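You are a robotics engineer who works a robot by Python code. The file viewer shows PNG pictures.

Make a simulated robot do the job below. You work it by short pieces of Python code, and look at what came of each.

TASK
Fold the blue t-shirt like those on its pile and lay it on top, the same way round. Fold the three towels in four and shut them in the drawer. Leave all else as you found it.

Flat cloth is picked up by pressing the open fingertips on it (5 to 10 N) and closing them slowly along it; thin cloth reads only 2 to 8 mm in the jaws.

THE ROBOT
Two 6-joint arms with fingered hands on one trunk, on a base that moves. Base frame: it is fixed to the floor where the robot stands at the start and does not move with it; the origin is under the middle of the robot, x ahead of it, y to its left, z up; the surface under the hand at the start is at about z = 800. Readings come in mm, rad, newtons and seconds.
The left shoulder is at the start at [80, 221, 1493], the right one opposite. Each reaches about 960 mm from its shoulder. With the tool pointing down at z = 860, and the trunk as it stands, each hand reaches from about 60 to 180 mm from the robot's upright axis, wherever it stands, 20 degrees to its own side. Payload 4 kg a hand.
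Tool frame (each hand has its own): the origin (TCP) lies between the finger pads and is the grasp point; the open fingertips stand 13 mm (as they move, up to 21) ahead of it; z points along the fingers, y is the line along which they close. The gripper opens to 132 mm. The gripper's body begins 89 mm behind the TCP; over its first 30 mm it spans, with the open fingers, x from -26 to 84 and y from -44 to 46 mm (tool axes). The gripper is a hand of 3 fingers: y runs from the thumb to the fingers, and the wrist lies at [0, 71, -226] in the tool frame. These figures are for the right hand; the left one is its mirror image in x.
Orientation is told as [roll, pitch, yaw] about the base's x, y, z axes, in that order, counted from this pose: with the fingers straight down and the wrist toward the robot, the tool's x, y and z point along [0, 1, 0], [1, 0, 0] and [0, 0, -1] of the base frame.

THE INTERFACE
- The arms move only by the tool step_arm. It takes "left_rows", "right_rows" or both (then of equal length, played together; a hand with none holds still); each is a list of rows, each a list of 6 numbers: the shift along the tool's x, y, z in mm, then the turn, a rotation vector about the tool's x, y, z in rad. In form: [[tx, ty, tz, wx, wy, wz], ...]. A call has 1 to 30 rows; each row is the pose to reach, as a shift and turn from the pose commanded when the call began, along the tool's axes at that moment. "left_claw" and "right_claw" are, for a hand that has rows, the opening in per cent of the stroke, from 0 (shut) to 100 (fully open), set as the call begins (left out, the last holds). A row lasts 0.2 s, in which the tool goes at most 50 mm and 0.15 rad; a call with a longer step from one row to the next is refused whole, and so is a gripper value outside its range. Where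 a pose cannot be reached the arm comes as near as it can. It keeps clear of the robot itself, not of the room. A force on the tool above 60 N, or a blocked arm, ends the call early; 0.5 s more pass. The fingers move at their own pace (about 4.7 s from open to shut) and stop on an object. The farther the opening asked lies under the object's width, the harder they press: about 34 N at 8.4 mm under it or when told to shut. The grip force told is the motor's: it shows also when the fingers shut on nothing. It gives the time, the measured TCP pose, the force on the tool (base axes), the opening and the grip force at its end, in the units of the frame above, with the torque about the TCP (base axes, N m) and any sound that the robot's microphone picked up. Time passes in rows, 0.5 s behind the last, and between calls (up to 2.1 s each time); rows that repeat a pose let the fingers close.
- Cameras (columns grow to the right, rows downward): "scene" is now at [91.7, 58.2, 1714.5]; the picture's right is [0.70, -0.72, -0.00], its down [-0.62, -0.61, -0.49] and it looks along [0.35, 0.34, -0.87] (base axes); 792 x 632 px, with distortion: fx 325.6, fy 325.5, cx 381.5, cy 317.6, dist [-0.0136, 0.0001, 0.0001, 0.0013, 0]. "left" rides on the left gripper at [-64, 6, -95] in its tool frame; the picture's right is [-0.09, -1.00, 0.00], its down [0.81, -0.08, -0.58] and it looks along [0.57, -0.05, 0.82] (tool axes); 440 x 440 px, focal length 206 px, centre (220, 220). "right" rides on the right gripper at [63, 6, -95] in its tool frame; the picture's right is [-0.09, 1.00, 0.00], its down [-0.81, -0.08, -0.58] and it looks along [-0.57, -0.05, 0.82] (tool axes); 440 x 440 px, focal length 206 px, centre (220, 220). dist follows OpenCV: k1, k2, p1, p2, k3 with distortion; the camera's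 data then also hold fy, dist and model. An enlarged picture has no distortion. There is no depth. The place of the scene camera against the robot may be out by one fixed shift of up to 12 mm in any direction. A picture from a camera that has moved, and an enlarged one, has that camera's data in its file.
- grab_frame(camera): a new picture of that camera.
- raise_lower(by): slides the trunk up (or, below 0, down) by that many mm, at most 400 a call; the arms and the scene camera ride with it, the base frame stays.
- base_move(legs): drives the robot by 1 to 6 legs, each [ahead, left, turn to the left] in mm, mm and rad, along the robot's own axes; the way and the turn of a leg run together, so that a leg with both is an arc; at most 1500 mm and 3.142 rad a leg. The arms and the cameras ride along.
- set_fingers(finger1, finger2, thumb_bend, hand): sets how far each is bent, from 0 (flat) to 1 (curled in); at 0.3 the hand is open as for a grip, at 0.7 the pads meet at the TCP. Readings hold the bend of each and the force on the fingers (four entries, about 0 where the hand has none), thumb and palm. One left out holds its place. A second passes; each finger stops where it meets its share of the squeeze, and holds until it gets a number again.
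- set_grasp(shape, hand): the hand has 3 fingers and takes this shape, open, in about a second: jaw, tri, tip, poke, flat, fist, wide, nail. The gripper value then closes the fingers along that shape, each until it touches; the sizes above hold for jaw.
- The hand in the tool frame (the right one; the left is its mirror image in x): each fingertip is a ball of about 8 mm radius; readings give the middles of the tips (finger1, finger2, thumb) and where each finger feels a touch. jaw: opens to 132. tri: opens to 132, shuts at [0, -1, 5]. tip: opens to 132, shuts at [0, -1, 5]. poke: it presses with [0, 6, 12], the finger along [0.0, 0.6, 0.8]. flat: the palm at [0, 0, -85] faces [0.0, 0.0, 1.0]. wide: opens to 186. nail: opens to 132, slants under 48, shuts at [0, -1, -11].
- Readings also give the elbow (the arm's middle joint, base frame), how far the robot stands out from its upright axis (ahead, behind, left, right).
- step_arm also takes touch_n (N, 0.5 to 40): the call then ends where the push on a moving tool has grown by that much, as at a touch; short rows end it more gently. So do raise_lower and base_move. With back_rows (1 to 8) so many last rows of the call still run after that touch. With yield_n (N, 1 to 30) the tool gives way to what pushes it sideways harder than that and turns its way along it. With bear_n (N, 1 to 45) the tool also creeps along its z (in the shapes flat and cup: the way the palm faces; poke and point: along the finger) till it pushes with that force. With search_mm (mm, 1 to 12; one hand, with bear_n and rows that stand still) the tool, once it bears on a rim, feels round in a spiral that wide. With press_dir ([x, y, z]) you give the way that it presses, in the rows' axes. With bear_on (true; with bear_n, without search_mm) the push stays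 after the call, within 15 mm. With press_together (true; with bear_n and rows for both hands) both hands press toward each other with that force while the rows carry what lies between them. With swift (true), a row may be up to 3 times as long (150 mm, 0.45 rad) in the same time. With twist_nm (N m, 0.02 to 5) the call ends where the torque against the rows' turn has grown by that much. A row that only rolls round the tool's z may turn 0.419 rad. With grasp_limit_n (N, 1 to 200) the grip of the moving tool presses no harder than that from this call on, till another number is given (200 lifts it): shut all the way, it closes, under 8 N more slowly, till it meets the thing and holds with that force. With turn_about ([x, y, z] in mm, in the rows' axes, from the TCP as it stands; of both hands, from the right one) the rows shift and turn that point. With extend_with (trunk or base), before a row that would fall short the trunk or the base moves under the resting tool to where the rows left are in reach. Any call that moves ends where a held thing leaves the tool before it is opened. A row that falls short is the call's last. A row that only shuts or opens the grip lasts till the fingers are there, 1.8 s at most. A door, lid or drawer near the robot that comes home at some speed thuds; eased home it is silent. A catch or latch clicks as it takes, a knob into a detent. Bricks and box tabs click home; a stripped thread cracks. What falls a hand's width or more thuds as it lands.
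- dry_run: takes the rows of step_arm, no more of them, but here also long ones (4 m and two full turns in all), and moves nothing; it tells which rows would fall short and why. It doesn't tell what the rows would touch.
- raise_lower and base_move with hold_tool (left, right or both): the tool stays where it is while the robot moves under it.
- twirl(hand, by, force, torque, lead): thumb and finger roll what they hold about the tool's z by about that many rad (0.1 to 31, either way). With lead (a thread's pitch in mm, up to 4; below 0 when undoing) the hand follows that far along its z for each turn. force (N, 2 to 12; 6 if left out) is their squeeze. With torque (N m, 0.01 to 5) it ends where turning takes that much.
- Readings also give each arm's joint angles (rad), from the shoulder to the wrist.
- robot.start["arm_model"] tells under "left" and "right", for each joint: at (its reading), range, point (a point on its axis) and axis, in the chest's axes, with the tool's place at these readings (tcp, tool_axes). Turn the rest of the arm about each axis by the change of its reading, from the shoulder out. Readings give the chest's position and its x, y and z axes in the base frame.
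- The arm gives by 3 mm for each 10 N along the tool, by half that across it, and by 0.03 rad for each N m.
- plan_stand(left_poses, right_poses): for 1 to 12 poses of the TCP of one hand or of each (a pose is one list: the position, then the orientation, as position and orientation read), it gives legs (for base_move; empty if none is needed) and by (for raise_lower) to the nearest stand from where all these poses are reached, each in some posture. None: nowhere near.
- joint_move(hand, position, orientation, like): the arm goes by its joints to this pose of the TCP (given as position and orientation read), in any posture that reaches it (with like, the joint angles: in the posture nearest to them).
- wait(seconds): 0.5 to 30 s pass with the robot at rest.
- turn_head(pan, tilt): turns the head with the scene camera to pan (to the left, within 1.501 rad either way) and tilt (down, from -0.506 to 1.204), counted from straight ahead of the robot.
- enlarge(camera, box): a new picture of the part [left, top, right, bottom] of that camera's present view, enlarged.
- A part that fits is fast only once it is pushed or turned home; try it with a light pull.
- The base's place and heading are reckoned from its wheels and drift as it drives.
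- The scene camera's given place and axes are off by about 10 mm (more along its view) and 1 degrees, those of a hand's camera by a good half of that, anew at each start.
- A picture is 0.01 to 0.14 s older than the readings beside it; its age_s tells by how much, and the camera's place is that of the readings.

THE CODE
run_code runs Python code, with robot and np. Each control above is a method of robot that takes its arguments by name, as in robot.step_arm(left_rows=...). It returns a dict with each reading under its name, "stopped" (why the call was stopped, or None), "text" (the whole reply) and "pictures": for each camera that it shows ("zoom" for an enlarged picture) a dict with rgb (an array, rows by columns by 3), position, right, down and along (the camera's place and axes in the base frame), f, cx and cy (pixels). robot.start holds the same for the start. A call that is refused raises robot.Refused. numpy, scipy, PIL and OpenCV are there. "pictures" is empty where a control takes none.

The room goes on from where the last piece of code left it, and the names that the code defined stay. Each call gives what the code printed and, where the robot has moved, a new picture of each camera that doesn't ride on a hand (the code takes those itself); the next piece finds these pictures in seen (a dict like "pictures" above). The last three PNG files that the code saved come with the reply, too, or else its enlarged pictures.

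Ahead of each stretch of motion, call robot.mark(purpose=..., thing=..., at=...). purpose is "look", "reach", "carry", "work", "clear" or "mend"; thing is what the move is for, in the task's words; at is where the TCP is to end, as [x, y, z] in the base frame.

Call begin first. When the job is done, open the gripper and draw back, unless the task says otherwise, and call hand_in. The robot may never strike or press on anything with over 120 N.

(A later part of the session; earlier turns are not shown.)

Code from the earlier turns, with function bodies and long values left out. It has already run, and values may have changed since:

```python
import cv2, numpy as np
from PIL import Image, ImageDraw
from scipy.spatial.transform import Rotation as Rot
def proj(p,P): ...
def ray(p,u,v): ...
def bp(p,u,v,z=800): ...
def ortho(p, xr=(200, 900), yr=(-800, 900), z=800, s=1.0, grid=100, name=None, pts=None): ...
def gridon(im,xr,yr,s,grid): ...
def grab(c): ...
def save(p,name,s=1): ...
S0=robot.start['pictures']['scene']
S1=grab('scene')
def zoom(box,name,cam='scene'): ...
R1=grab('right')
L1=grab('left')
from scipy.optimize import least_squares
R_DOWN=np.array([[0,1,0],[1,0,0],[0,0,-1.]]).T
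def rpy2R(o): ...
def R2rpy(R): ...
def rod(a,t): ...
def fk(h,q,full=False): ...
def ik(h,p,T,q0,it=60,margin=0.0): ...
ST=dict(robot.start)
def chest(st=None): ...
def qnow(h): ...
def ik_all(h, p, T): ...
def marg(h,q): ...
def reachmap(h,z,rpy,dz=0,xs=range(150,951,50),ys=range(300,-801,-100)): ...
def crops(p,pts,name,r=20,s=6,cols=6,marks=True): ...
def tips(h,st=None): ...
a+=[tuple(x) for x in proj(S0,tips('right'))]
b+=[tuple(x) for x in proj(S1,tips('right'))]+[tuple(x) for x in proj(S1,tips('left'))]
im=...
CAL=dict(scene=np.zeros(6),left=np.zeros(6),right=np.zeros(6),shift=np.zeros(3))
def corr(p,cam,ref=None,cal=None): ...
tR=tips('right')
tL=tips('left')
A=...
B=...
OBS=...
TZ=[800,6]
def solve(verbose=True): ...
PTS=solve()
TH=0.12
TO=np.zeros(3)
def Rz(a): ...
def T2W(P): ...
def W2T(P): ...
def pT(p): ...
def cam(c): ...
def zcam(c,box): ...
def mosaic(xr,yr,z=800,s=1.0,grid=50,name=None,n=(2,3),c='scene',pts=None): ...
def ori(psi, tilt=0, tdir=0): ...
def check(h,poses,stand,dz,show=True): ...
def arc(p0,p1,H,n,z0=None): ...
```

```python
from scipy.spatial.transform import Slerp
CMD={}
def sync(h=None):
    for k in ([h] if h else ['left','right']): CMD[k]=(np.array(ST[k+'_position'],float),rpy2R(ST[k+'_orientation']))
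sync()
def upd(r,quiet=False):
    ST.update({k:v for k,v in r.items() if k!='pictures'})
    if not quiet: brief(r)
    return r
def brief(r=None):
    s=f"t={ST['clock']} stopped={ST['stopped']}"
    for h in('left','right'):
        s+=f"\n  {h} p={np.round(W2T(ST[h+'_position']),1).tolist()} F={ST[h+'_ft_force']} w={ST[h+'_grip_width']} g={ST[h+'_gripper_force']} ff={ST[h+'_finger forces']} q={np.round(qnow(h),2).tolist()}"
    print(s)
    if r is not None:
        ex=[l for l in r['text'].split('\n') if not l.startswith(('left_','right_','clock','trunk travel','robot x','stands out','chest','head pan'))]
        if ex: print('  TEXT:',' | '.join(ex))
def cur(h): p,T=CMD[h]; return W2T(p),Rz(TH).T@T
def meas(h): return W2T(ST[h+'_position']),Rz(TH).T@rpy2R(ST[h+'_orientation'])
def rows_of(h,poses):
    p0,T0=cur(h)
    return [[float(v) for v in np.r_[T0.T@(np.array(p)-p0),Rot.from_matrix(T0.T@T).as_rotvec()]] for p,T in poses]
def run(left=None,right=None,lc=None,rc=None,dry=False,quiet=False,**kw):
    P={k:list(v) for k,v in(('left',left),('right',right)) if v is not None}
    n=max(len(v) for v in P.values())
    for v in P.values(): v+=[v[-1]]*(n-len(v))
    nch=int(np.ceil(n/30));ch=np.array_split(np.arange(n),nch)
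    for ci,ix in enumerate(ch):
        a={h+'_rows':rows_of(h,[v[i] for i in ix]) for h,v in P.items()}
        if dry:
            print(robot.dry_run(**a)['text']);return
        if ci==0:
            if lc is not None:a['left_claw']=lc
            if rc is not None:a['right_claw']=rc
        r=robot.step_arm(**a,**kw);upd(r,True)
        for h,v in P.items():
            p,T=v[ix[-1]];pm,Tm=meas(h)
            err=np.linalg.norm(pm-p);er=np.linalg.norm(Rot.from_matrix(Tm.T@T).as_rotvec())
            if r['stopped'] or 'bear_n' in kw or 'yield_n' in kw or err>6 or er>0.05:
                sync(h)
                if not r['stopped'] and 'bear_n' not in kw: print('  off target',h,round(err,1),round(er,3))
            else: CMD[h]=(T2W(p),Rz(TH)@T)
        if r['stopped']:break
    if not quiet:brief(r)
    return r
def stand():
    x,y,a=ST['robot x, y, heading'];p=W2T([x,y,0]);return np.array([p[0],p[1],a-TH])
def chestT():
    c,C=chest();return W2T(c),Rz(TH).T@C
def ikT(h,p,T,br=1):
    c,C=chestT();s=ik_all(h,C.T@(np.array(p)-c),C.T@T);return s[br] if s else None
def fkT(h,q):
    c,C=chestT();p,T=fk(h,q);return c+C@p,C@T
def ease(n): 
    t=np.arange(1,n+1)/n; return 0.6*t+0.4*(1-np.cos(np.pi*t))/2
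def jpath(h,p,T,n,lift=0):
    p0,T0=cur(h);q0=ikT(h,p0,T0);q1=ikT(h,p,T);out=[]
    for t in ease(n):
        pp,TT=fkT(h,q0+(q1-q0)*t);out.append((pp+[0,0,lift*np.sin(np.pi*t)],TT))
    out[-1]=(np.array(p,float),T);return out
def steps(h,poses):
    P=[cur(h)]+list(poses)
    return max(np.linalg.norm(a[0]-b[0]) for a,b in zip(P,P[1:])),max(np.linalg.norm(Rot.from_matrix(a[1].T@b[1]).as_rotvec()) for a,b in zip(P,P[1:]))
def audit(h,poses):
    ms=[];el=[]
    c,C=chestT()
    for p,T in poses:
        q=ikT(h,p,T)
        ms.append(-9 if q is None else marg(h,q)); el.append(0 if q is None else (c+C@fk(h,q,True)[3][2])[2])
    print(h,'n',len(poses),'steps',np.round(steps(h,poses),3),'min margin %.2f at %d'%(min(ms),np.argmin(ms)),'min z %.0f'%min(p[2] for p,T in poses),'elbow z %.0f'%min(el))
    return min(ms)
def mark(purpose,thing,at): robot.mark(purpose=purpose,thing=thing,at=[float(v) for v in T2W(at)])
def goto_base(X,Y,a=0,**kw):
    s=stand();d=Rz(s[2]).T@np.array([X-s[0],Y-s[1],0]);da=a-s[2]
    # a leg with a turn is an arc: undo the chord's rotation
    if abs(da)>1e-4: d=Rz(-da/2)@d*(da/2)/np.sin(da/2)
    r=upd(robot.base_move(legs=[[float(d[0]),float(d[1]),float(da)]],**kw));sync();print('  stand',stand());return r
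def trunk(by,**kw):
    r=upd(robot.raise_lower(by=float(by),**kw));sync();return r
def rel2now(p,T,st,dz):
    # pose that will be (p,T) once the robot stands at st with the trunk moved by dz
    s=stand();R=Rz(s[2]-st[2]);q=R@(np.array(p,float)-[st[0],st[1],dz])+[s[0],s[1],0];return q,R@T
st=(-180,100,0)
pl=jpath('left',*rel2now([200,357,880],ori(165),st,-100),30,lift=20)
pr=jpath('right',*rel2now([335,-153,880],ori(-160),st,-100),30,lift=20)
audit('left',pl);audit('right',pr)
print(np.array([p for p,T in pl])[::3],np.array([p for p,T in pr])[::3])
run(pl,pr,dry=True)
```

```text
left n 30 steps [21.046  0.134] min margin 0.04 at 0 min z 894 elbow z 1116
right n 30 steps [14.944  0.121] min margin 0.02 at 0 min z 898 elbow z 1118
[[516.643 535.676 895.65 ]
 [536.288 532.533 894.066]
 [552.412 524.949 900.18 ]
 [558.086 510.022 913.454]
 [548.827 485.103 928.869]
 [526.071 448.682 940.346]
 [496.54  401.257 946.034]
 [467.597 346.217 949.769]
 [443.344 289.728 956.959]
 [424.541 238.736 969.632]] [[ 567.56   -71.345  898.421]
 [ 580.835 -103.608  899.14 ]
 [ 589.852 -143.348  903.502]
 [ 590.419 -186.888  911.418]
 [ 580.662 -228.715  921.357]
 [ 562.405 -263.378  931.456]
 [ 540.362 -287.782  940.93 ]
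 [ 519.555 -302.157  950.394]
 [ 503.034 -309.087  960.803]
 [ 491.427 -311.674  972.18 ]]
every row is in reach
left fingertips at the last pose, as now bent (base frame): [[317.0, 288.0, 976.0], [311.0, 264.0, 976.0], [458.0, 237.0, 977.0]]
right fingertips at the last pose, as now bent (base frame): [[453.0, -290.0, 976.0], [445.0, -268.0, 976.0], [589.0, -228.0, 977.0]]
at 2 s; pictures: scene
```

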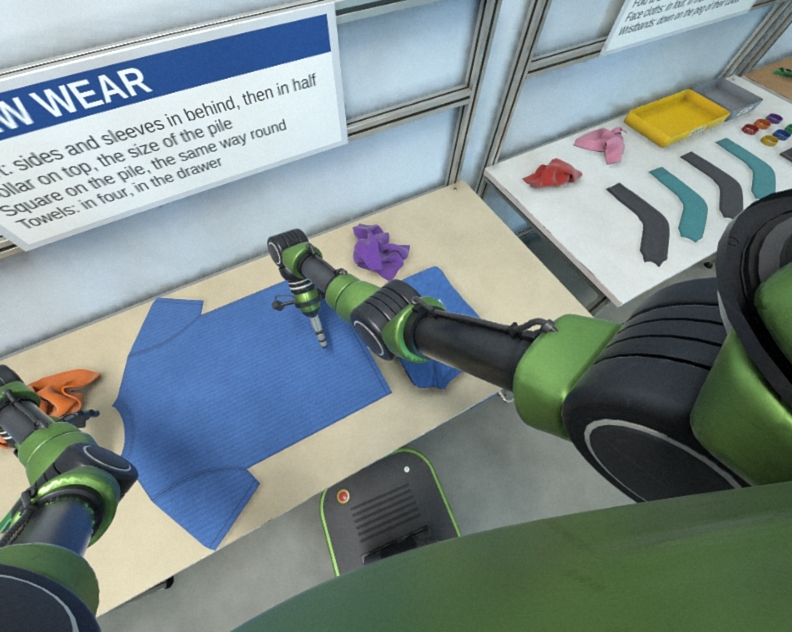

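```python
pl=jpath('left',*rel2now([200,357,880],ori(165),st,-100),30,lift=35)
pr=jpath('right',*rel2now([335,-153,880],ori(-160),st,-100),30,lift=35)
mark('reach','blue t-shirt',[200,357,880])
run(pl,pr,lc=32,rc=32)
print(ST['left_fingertips'],ST['right_fingertips'])
S2=grab('scene');S2tips=(tips('left'),tips('right'));L2=grab('left');R2=grab('right')
goto_base(*st)
upd(robot.turn_head(pan=-0.1,tilt=1.05),True)
mosaic((100,1000),(-760,960),s=0.85,name='a.png',n=(2,4));
save(grab('left'),'b.png',1.5);save(grab('right'),'c.png',1.5)
```

```text
t=9.0 stopped=None
  left p=[413.4, 208.4, 980.6] F=[0.2, 0.4, -0.2] w=40.6 g=0.0 ff=[0.1, 0.1, 0.0, 0.0, 0.0, 0.0] q=[0.22, -0.35, 2.26, 0.32, -1.29, 2.66]
  right p=[484.7, -314.4, 980.8] F=[0.6, -0.5, 0.5] w=41.3 g=0.0 ff=[0.1, 0.1, 0.1, 0.0, 0.0, 0.0] q=[0.16, 0.01, 1.93, 0.33, -1.32, 2.66]
  TEXT: left joints allow a turn about the tool's z of: [1.047, -0.175] | right joints allow a turn about the tool's z of: [0.175, -1.222]
[[-11.9, 29.8, 5.0], [12.3, 29.0, 4.7], [-0.2, -30.3, 4.2]] [[12.5, 28.2, 4.3], [-11.8, 28.8, 5.7], [0.0, -30.2, 4.9]]
t=11.5 stopped=None
  left p=[203.6, 354.7, 980.6] F=[0.0, -0.2, 0.1] w=40.6 g=0.0 ff=[0.0, 0.0, 0.0, 0.1, 0.0, 0.0] q=[0.23, -0.35, 2.26, 0.32, -1.3, 2.66]
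  right p=[337.6, -155.5, 980.3] F=[-0.4, -0.2, 0.4] w=41.3 g=0.1 ff=[0.0, 0.0, 0.0, 0.1, 0.0, 0.1] q=[0.15, 0.01, 1.93, 0.33, -1.32, 2.66]
  stand [-180.633   96.619    0.008]
at 13 s; pictures: scene, a.png, b.png, c.png
```

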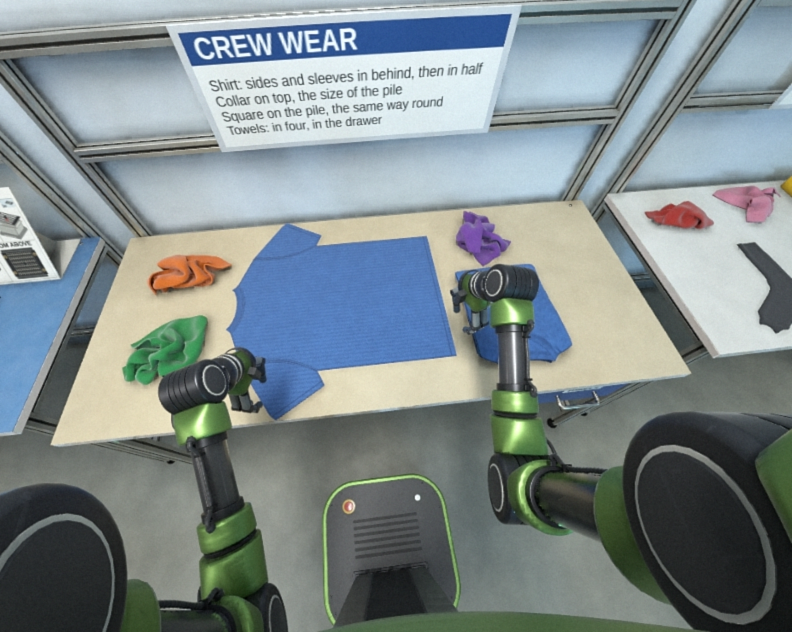

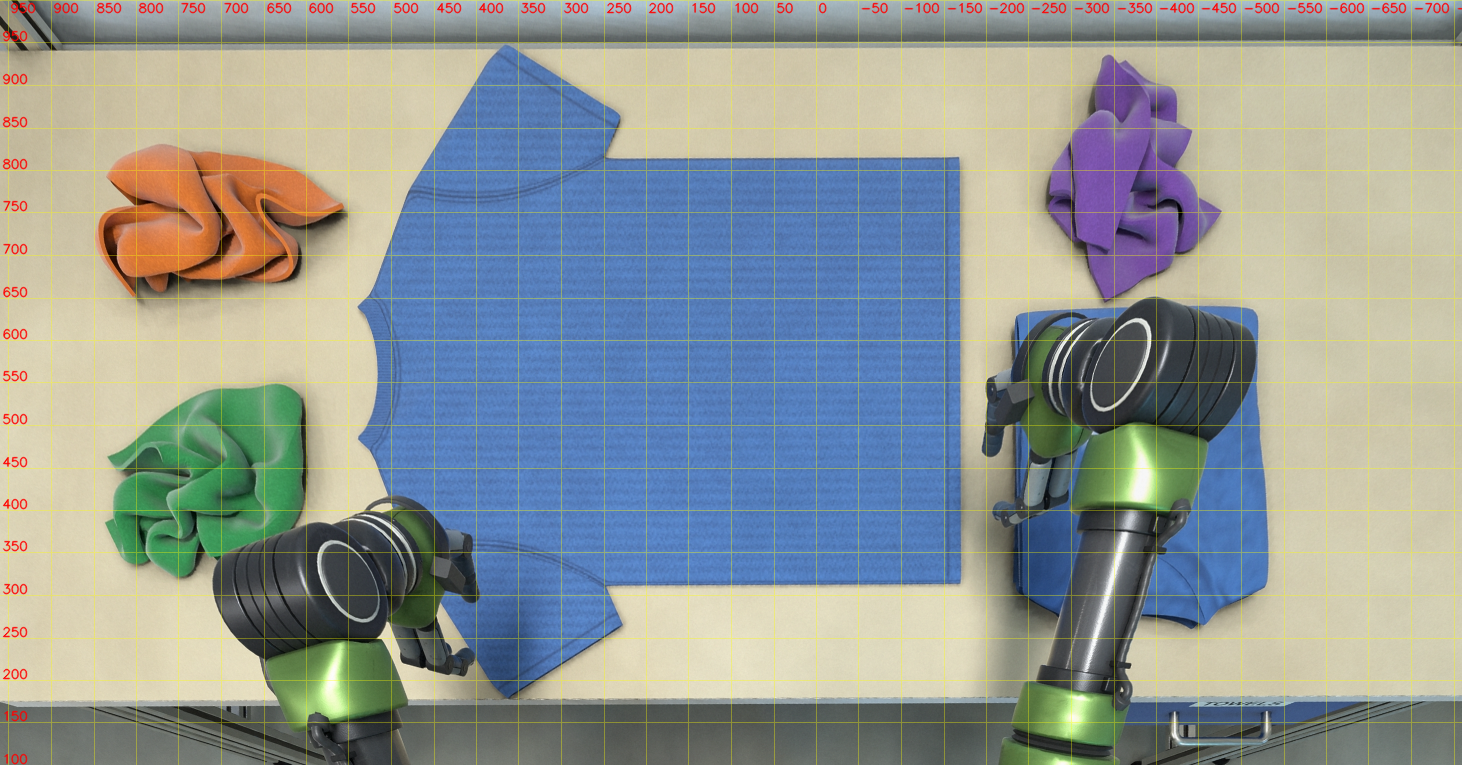

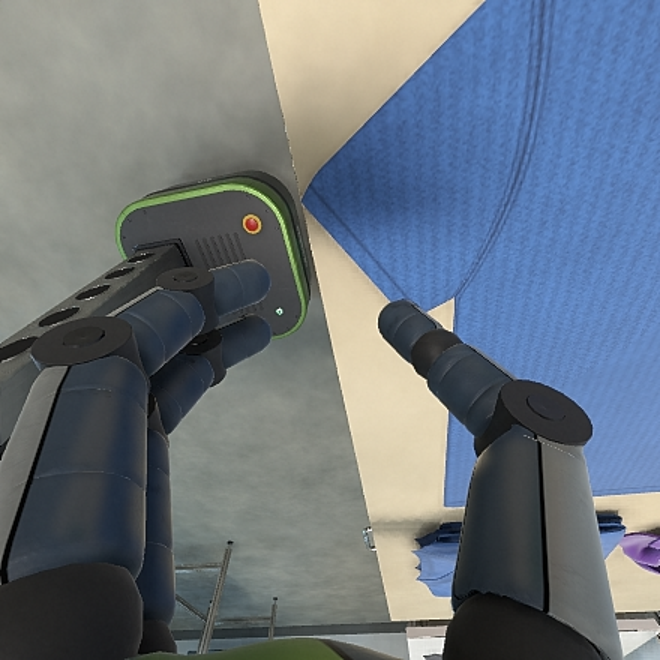

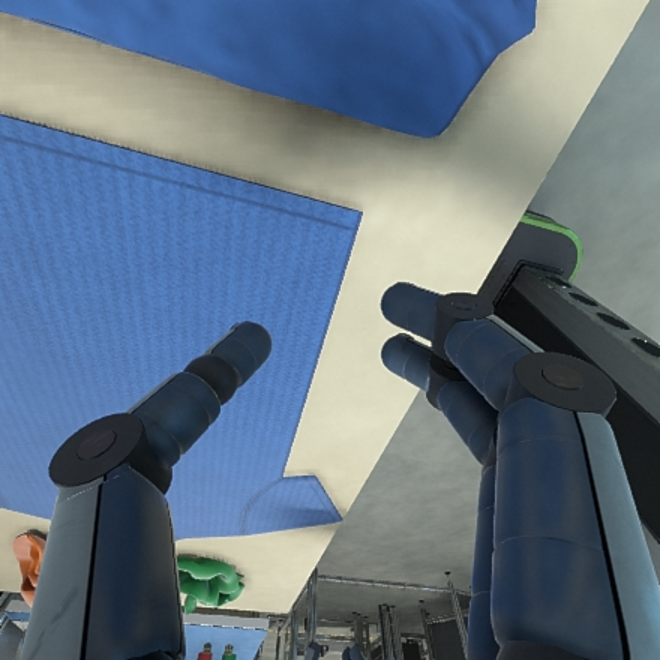

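```python
S3=grab('scene');L3=grab('left');R3=grab('right');T3=(tips('left'),tips('right'))
def local(c,P,r=40,s=4,z=None,grid=10):
    z=P[2] if z is None else z
    full=cam(c);xr=(P[0]-r,P[0]+r);yr=(P[1]-r,P[1]+r)
    u=proj(full,[[x,y,z] for x in xr for y in yr]);H,W=full['rgb'].shape[:2]
    lo=np.maximum(u.min(0)-3,0);hi=np.minimum(u.max(0)+3,[W,H])
    p=zcam(c,[*lo,*hi]) if (hi-lo).min()>=16 else full
    im=ortho(p,xr,yr,z,s,0);c0=int(r*s)
    for a,b in (((c0-20,c0),(c0-5,c0)),((c0+5,c0),(c0+20,c0)),((c0,c0-20),(c0,c0-5)),((c0,c0+5),(c0,c0+20))): cv2.line(im,a,b,(255,0,0),1)
    cv2.putText(im,f'{c} {np.round(P).tolist()}',(2,12),0,0.45,(255,255,0),1,cv2.LINE_AA)
    return im
pts=[[179,360,801],[312,247,801],[314,-170,801],[265,228,801]]
im=np.vstack([np.hstack([local(c,P,r=30) for P in pts]) for c in('scene','left','right')]);Image.fromarray(im).save('a.png')
im=np.hstack([local('scene',W2T(P),r=30) for P in (T3[0][0],T3[0][1],T3[1][0],T3[1][1])]);Image.fromarray(im).save('b.png')
Zp=zcam('left',[250,320,440,430]);save(Zp,'c.png',2)
```

```text
at 13 s; pictures: a.png, b.png, c.png
```

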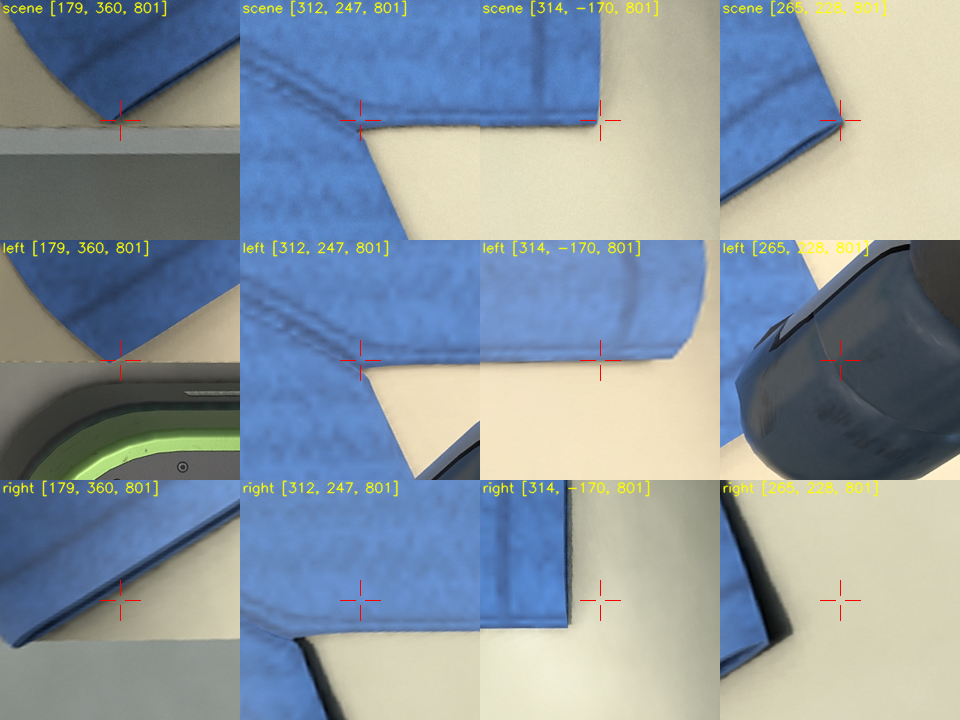

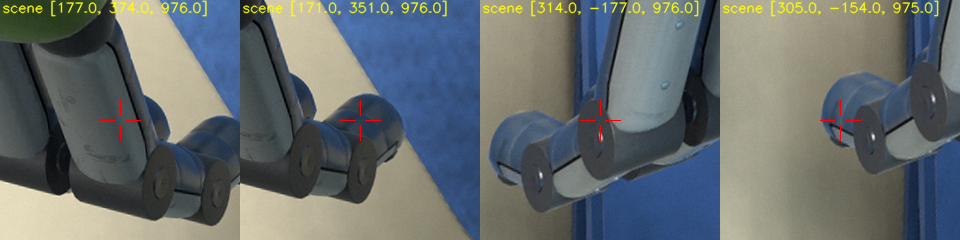

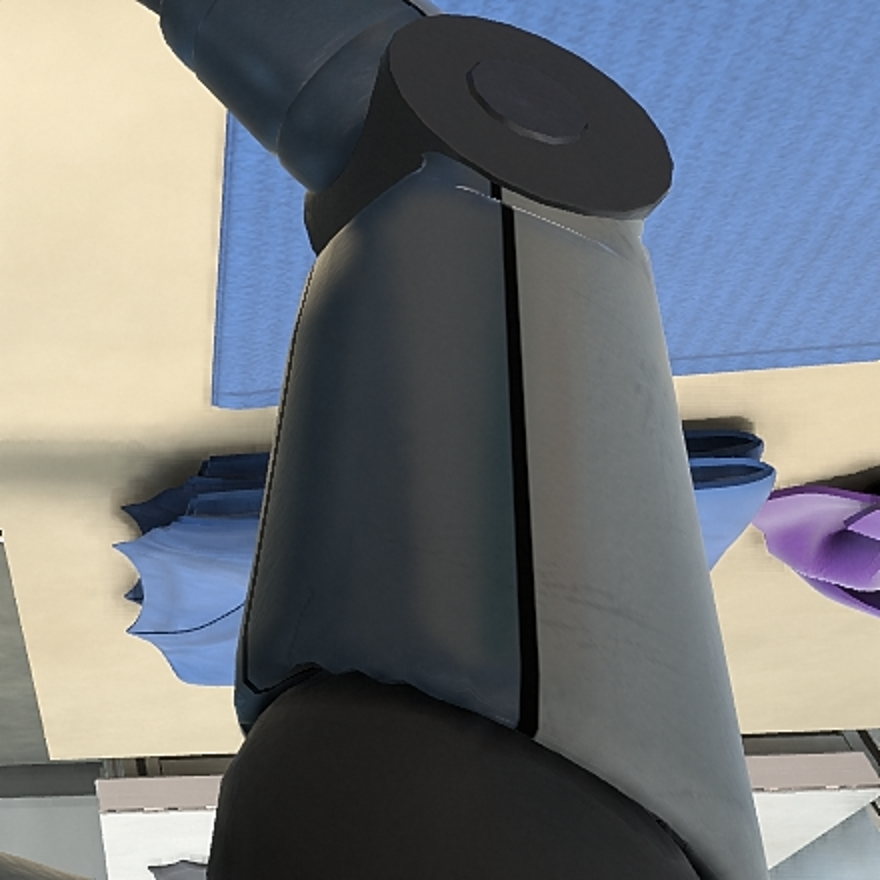

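```python
def line(h,wps,v=40,w=0.12,start=None,smooth=True):
    # resample waypoints (p,T) into rows no longer than v mm / w rad, easing at the ends
    P=[start or cur(h)]+[(np.array(p,float),T) for p,T in wps]
    L=[max(np.linalg.norm(a[0]-b[0])/v,np.linalg.norm(Rot.from_matrix(a[1].T@b[1]).as_rotvec())/w,1e-4) for a,b in zip(P,P[1:])]
    return P,np.r_[0,np.cumsum(L)]
def sample(PS,n):
    P,S=PS;sl=Slerp(S,Rot.from_matrix([T for p,T in P]));pp=np.array([p for p,T in P]);out=[]
    for t in np.clip(ease(n)*S[-1],0,S[-1]):
        out.append((np.array([np.interp(t,S,pp[:,k]) for k in range(3)]),sl(t).as_matrix()))
    return out
def go(left=None,right=None,v=38,w=0.12,n=None,force=False,**kw):
    PS={h:line(h,wp,v,w) for h,wp in(('left',left),('right',right)) if wp is not None}
    n=n or max(2,int(np.ceil(max(S[-1] for P,S in PS.values())*1.05)))
    ps={h:sample(x,n) for h,x in PS.items()}
    for h in ps:
        m=audit(h,ps[h])
        if m<-0.005 and not force: raise Exception('out of range '+h)
    return run(ps.get('left'),ps.get('right'),**kw)
def hold(hs,n,**kw): return run(*[[cur(h)]*n if h in hs else None for h in('left','right')],**kw)
mark('reach','blue t-shirt',[220,352,815])
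trunk(-100)
go([([220,352.5,835],ori(165)),([220,352.5,826],ori(165))],[([345,-140,835],ori(-160)),([345,-140,826],ori(-160))],v=20)
hold(['left','right'],8,bear_n=7)
save(grab('left'),'b.png',1.5);save(grab('right'),'c.png',1.5)
```

```text
t=14.3 stopped=None
  left p=[202.7, 355.1, 881.4] F=[-0.2, 0.1, 0.7] w=40.6 g=0.1 ff=[0.0, 0.1, 0.1, 0.0, 0.1, 0.0] q=[0.23, -0.35, 2.26, 0.32, -1.3, 2.66]
  right p=[336.7, -155.1, 881.5] F=[0.2, 0.0, 0.6] w=41.3 g=0.0 ff=[0.1, 0.0, 0.0, 0.0, 0.0, 0.1] q=[0.15, 0.01, 1.93, 0.33, -1.32, 2.66]
left n 4 steps [17.077  0.002] min margin 0.35 at 0 min z 826 elbow z 1025
right n 4 steps [17.078  0.001] min margin 0.34 at 0 min z 826 elbow z 1018
t=15.6 stopped=None
  left p=[220.0, 352.5, 825.4] F=[0.2, 0.0, 0.8] w=40.6 g=0.1 ff=[0.0, 0.0, 0.0, 0.0, 0.0, 0.0] q=[0.2, -0.33, 2.08, 0.32, -1.14, 2.63]
  right p=[345.1, -139.8, 825.6] F=[0.3, -0.1, 0.1] w=41.3 g=0.2 ff=[0.0, 0.0, 0.0, 0.0, 0.0, 0.0] q=[0.11, 0.0, 1.78, 0.32, -1.15, 2.65]
  TEXT: left joints allow a turn about the tool's z of: [1.396, -0.175] | right joints allow a turn about the tool's z of: [0.175, -1.571]
t=17.8 stopped=None
  left p=[219.7, 352.7, 815.5] F=[-0.5, -0.5, 6.8] w=42.2 g=0.0 ff=[0.0, 0.0, 0.0, 0.1, 0.0, 0.1] q=[0.2, -0.33, 2.05, 0.33, -1.11, 2.62]
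  right p=[344.8, -139.8, 815.8] F=[0.4, 0.5, 6.5] w=41.9 g=0.0 ff=[0.1, 0.1, 0.0, 0.1, 0.0, 0.0] q=[0.11, 0.0, 1.75, 0.32, -1.12, 2.64]
  TEXT: left joints allow a turn about the tool's z of: [1.396, -0.175] | right joints allow a turn about the tool's z of: [0.175, -1.571]
at 18 s; pictures: scene, b.png, c.png
```

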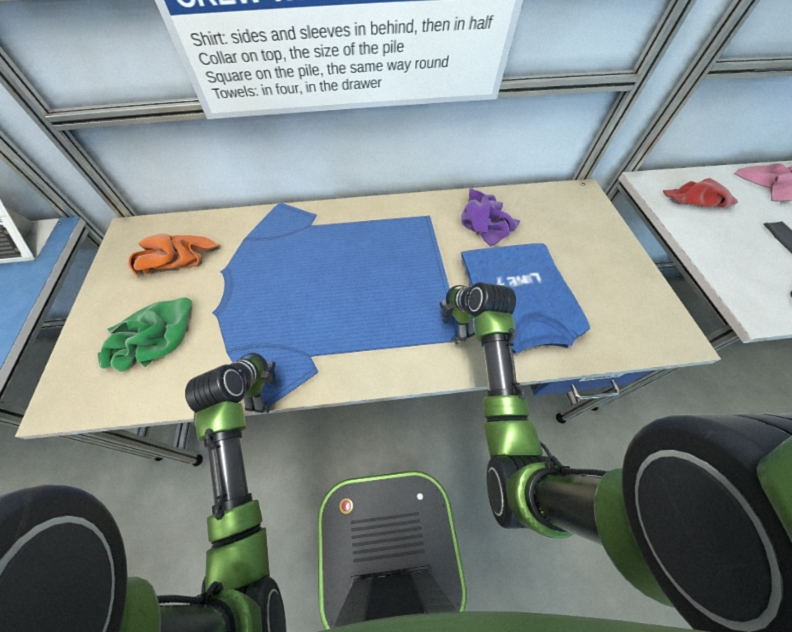

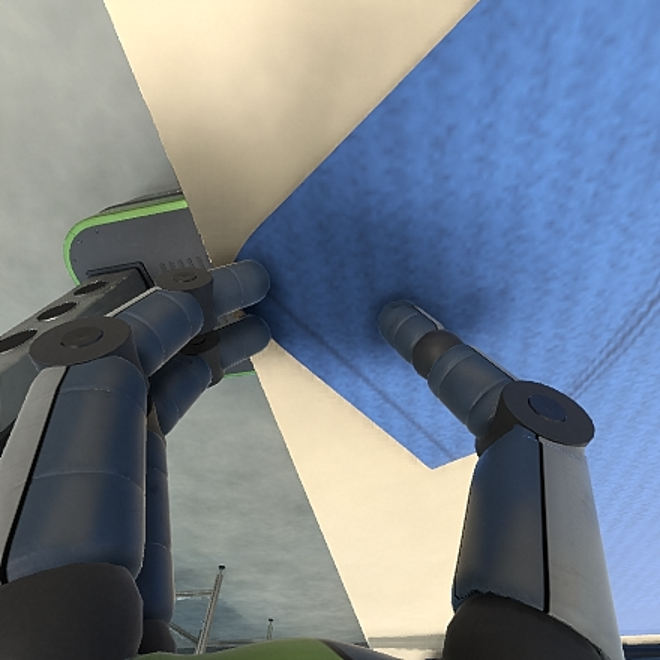

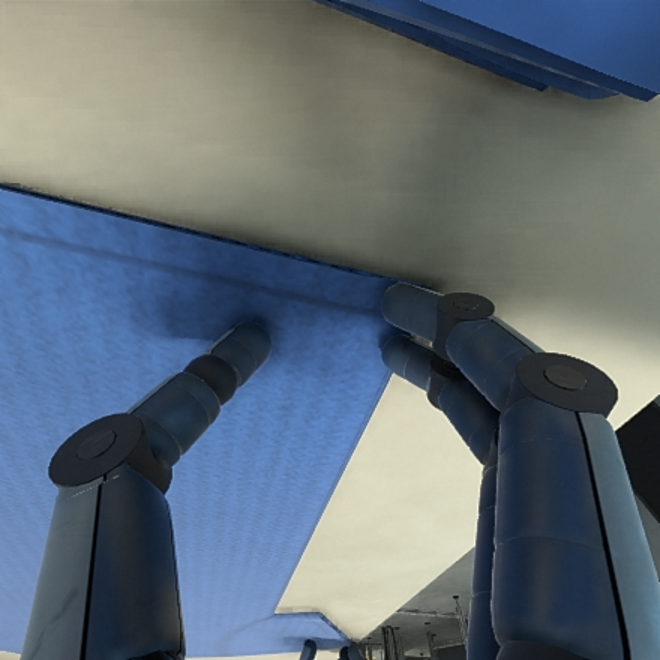

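```python
PILE0=mosaic((200,700),(-580,-180),z=845,s=2,name='a.png',n=(1,1));Sp=zcam('scene',[450,230,610,360])
mark('work','blue t-shirt',[220,352,835])
hold(['left','right'],10,bear_n=7,lc=0,rc=0)
go([([220,352.5,835],ori(165))],[([345,-140,835],ori(-160))],n=3)
save(grab('left'),'b.png',1.5);save(grab('right'),'c.png',1.5)
```

```text
t=22.5 stopped=None
  left p=[219.9, 352.6, 815.0] F=[-0.1, -1.0, 7.8] w=0.0 g=33.9 ff=[0.0, 0.0, 0.0, 0.1, 0.0, 0.1] q=[0.2, -0.33, 2.05, 0.33, -1.1, 2.62]
  right p=[345.5, -139.8, 816.1] F=[-0.7, 1.6, 7.7] w=0.0 g=34.1 ff=[0.0, 0.0, 0.1, 0.0, 0.1, 0.0] q=[0.11, 0.0, 1.75, 0.33, -1.12, 2.64]
  TEXT: left joints allow a turn about the tool's z of: [1.396, -0.175] | right joints allow a turn about the tool's z of: [0.175, -1.571]
left n 3 steps [8.    0.002] min margin 0.36 at 2 min z 821 elbow z 1025
right n 3 steps [7.563 0.003] min margin 0.34 at 2 min z 822 elbow z 1018
t=23.7 stopped=None
  left p=[220.5, 352.8, 831.7] F=[0.0, -0.6, -0.5] w=0.0 g=34.0 ff=[0.0, 0.0, 0.0, 0.0, 0.0, 0.0] q=[0.2, -0.33, 2.1, 0.32, -1.15, 2.64]
  right p=[344.7, -140.2, 832.1] F=[0.2, 0.4, -0.1] w=0.0 g=33.9 ff=[0.0, 0.0, 0.0, 0.1, 0.0, 0.0] q=[0.11, 0.0, 1.8, 0.31, -1.17, 2.66]
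  TEXT: left joints allow a turn about the tool's z of: [1.396, -0.175] | right joints allow a turn about the tool's z of: [0.175, -1.396]
at 24 s; pictures: scene, a.png, b.png, c.png
```

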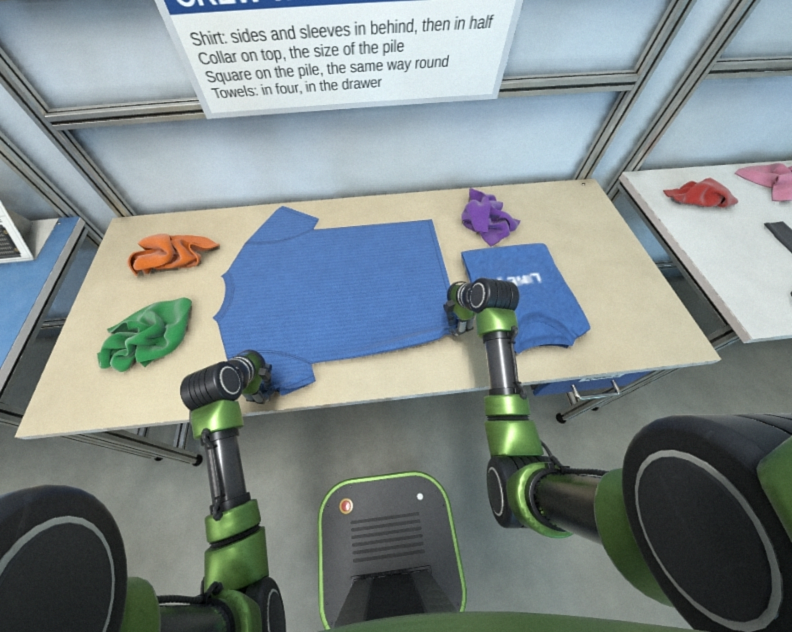

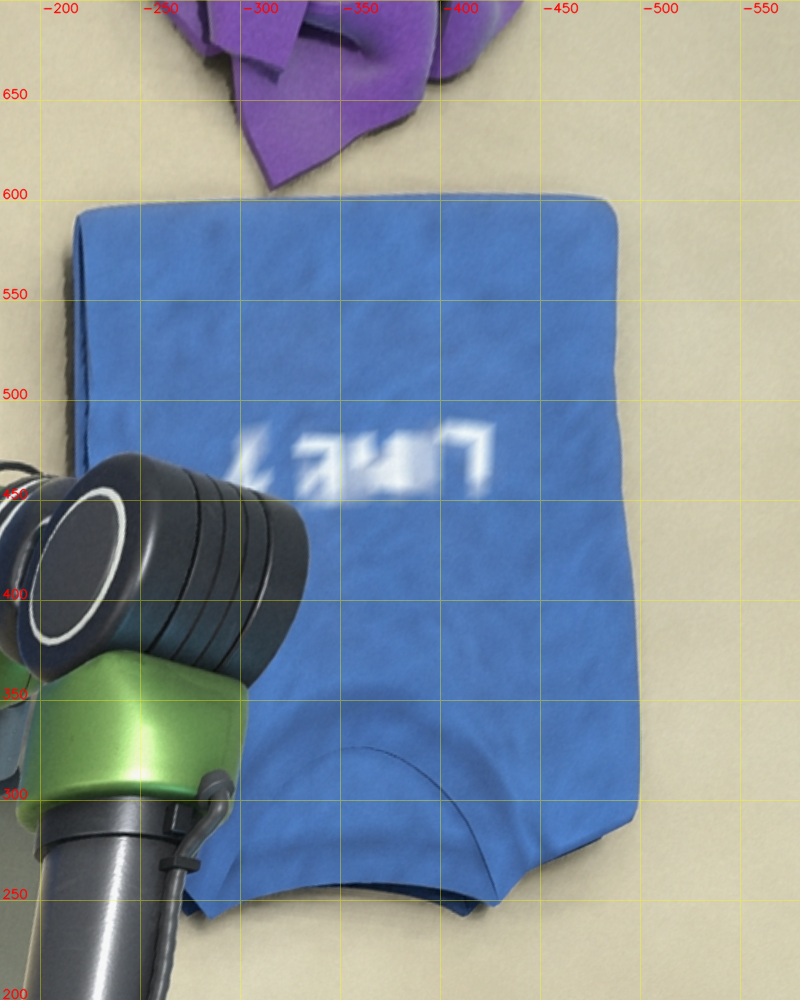

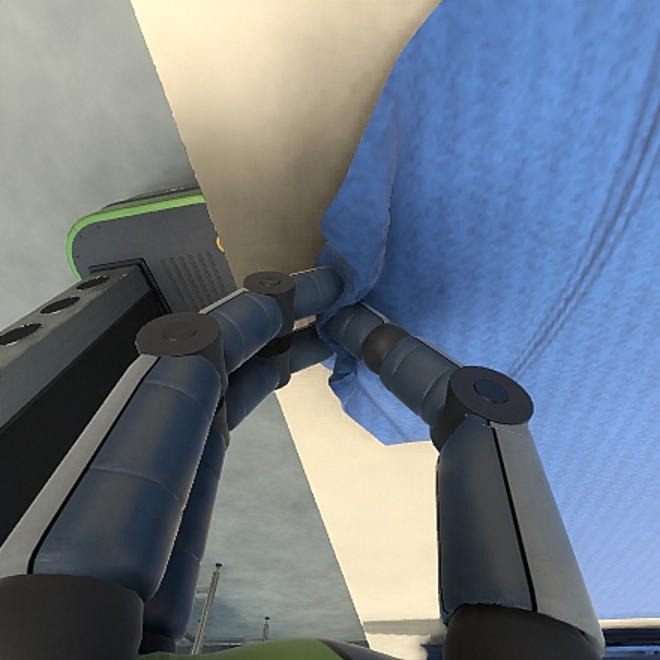

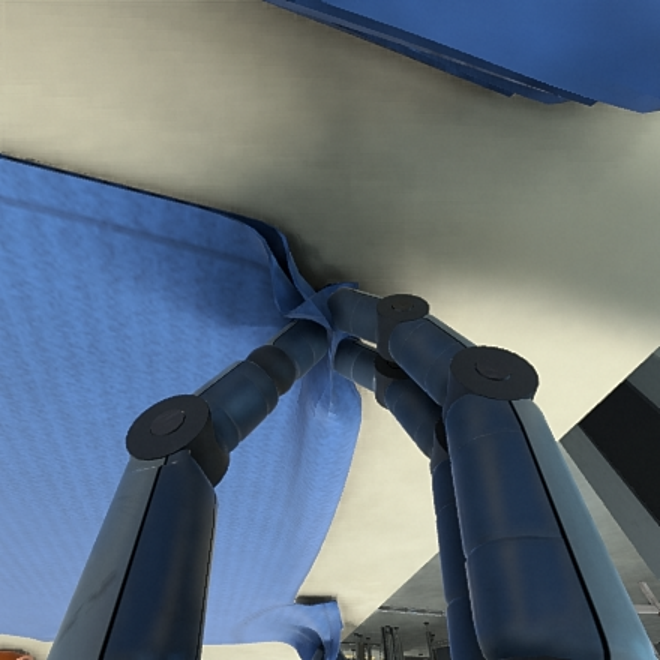

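```python
sync()
mark('work','blue t-shirt',[110,352,840])
go([([110,352.5,840],ori(165))],[([235,-140,840],ori(-160))],v=20)
mosaic((50,1000),(-300,660),s=1.1,name='a.png',n=(2,2));
save(grab('left'),'b.png',1.5);save(grab('right'),'c.png',1.5)
```

```text
left n 6 steps [22.167  0.001] min margin 0.27 at 5 min z 833 elbow z 1028
right n 6 steps [21.997  0.001] min margin 0.34 at 0 min z 833 elbow z 1016
  off target left 56.2 0.005
  off target right 33.3 0.01
t=25.0 stopped=None
  left p=[166.1, 352.4, 836.8] F=[0.4, -0.2, -0.2] w=0.0 g=33.8 ff=[0.0, 0.0, 0.1, 0.1, 0.1, 0.1] q=[0.25, -0.48, 2.22, 0.35, -1.13, 2.58]
  right p=[268.2, -139.6, 838.2] F=[1.0, 0.8, 0.1] w=0.0 g=34.0 ff=[0.1, 0.0, 0.1, 0.0, 0.1, 0.0] q=[0.13, -0.19, 2.01, 0.32, -1.2, 2.65]
  TEXT: left hand out of reach, approached as far as the arm can: row 4 (row 4: the arm would meet the robot's body; short by 24.0 mm and 0.0 rad) | left joints allow a turn about the tool's z of: [0.0, -0.175] | right joints allow a turn about the tool's z of: [0.175, -1.396]
at 25 s; pictures: scene, a.png, b.png, c.png
```

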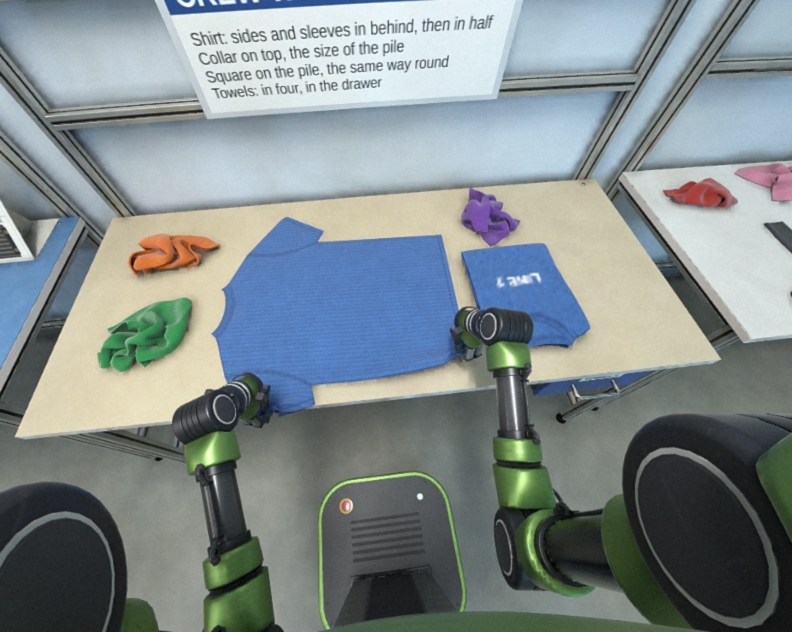

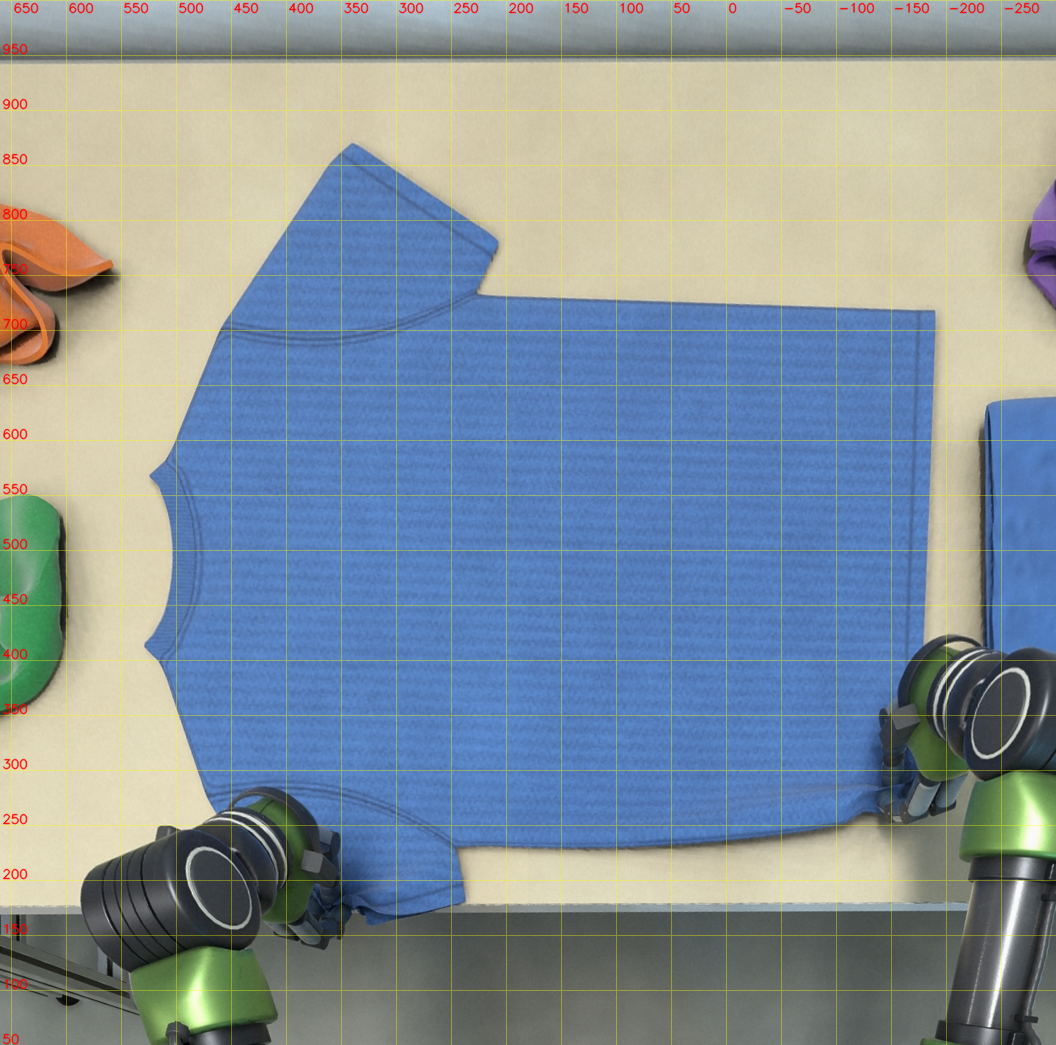

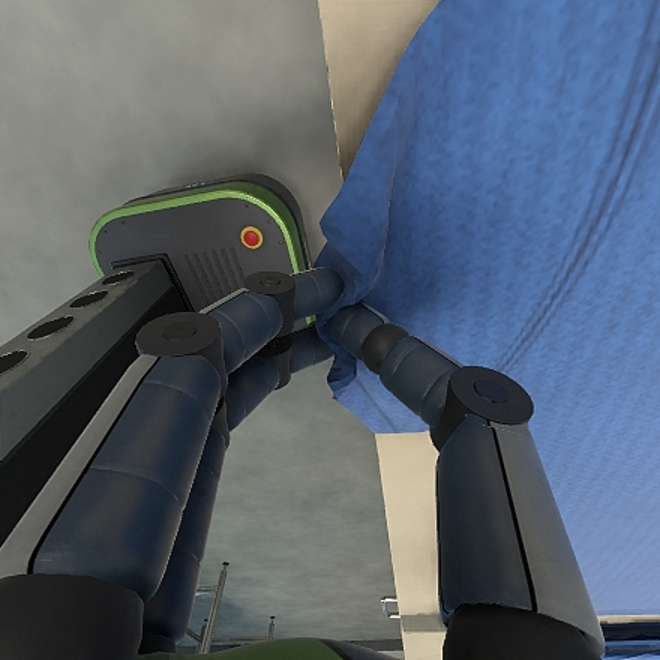

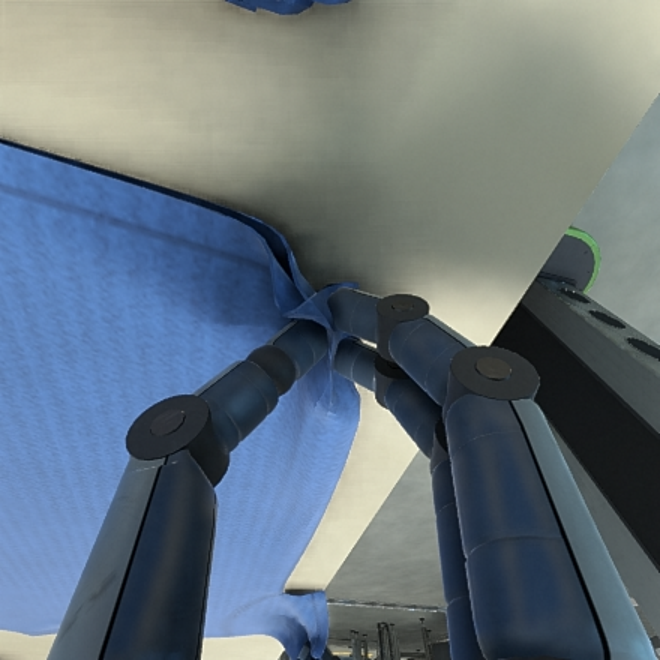

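```python
_run=run
def run(left=None,right=None,lc=None,rc=None,dry=False,quiet=False,nocheck=False,**kw):
    if not dry and not nocheck:
        P={k:list(v) for k,v in(('left',left),('right',right)) if v is not None}
        n=max(len(v) for v in P.values())
        for v in P.values(): v+=[v[-1]]*(n-len(v))
        ix=np.unique(np.linspace(0,n-1,min(n,30)).round().astype(int))
        t=robot.dry_run(**{h+'_rows':rows_of(h,[v[i] for i in ix]) for h,v in P.items()})['text']
        if not t.startswith('every row is in reach'): raise Exception(t)
    return _run(left,right,lc,rc,dry,quiet,**kw)
SO=np.array([467,-181.5,0]);SA=np.array([0.9994,-0.033,0]);SL=np.array([0.033,0.9994,0])
def sh(a,l,z): return SO+a*SA+l*SL+[0,0,z]
def earc(h,p1,H,n,T1=None):
    p0,T0=cur(h);T1=T0 if T1 is None else T1;p1=np.array(p1,float)
    sl=Slerp([0,1],Rot.from_matrix([T0,T1]))
    return [(p0+(p1-p0)*(1-np.cos(np.pi*t))/2+[0,0,H*np.sin(np.pi*t)],sl(min(1,t)).as_matrix()) for t in ease(n)]
pl=earc('left',sh(28,524,838),135,20);pr=earc('right',sh(-88,33,836),55,20)
audit('left',pl);audit('right',pr)
mark('work','blue t-shirt',pl[-1][0])
run(pl,pr)
mosaic((150,950),(-300,660),s=1.1,name='a.png',n=(2,2));
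save(grab('left'),'b.png',1.5);save(grab('right'),'c.png',1.5)
```

```text
left n 20 steps [33.242  0.   ] min margin 0.17 at 10 min z 838 elbow z 1017
right n 20 steps [10.794  0.   ] min margin 0.29 at 9 min z 836 elbow z 1016
t=30.0 stopped=None
  left p=[512.4, 340.8, 836.4] F=[0.1, -0.3, 0.6] w=0.0 g=34.1 ff=[0.0, 0.1, 0.0, 0.0, 0.1, 0.1] q=[0.07, 0.47, 1.18, 0.26, -1.0, 2.74]
  right p=[379.9, -145.2, 836.4] F=[0.4, 0.4, 0.5] w=0.0 g=34.2 ff=[0.0, 0.0, 0.0, 0.1, 0.0, 0.1] q=[0.11, 0.1, 1.7, 0.3, -1.17, 2.66]
  TEXT: left joints allow a turn about the tool's z of: [1.571, -0.175] | right joints allow a turn about the tool's z of: [0.175, -1.571]
at 30 s; pictures: scene, a.png, b.png, c.png
```

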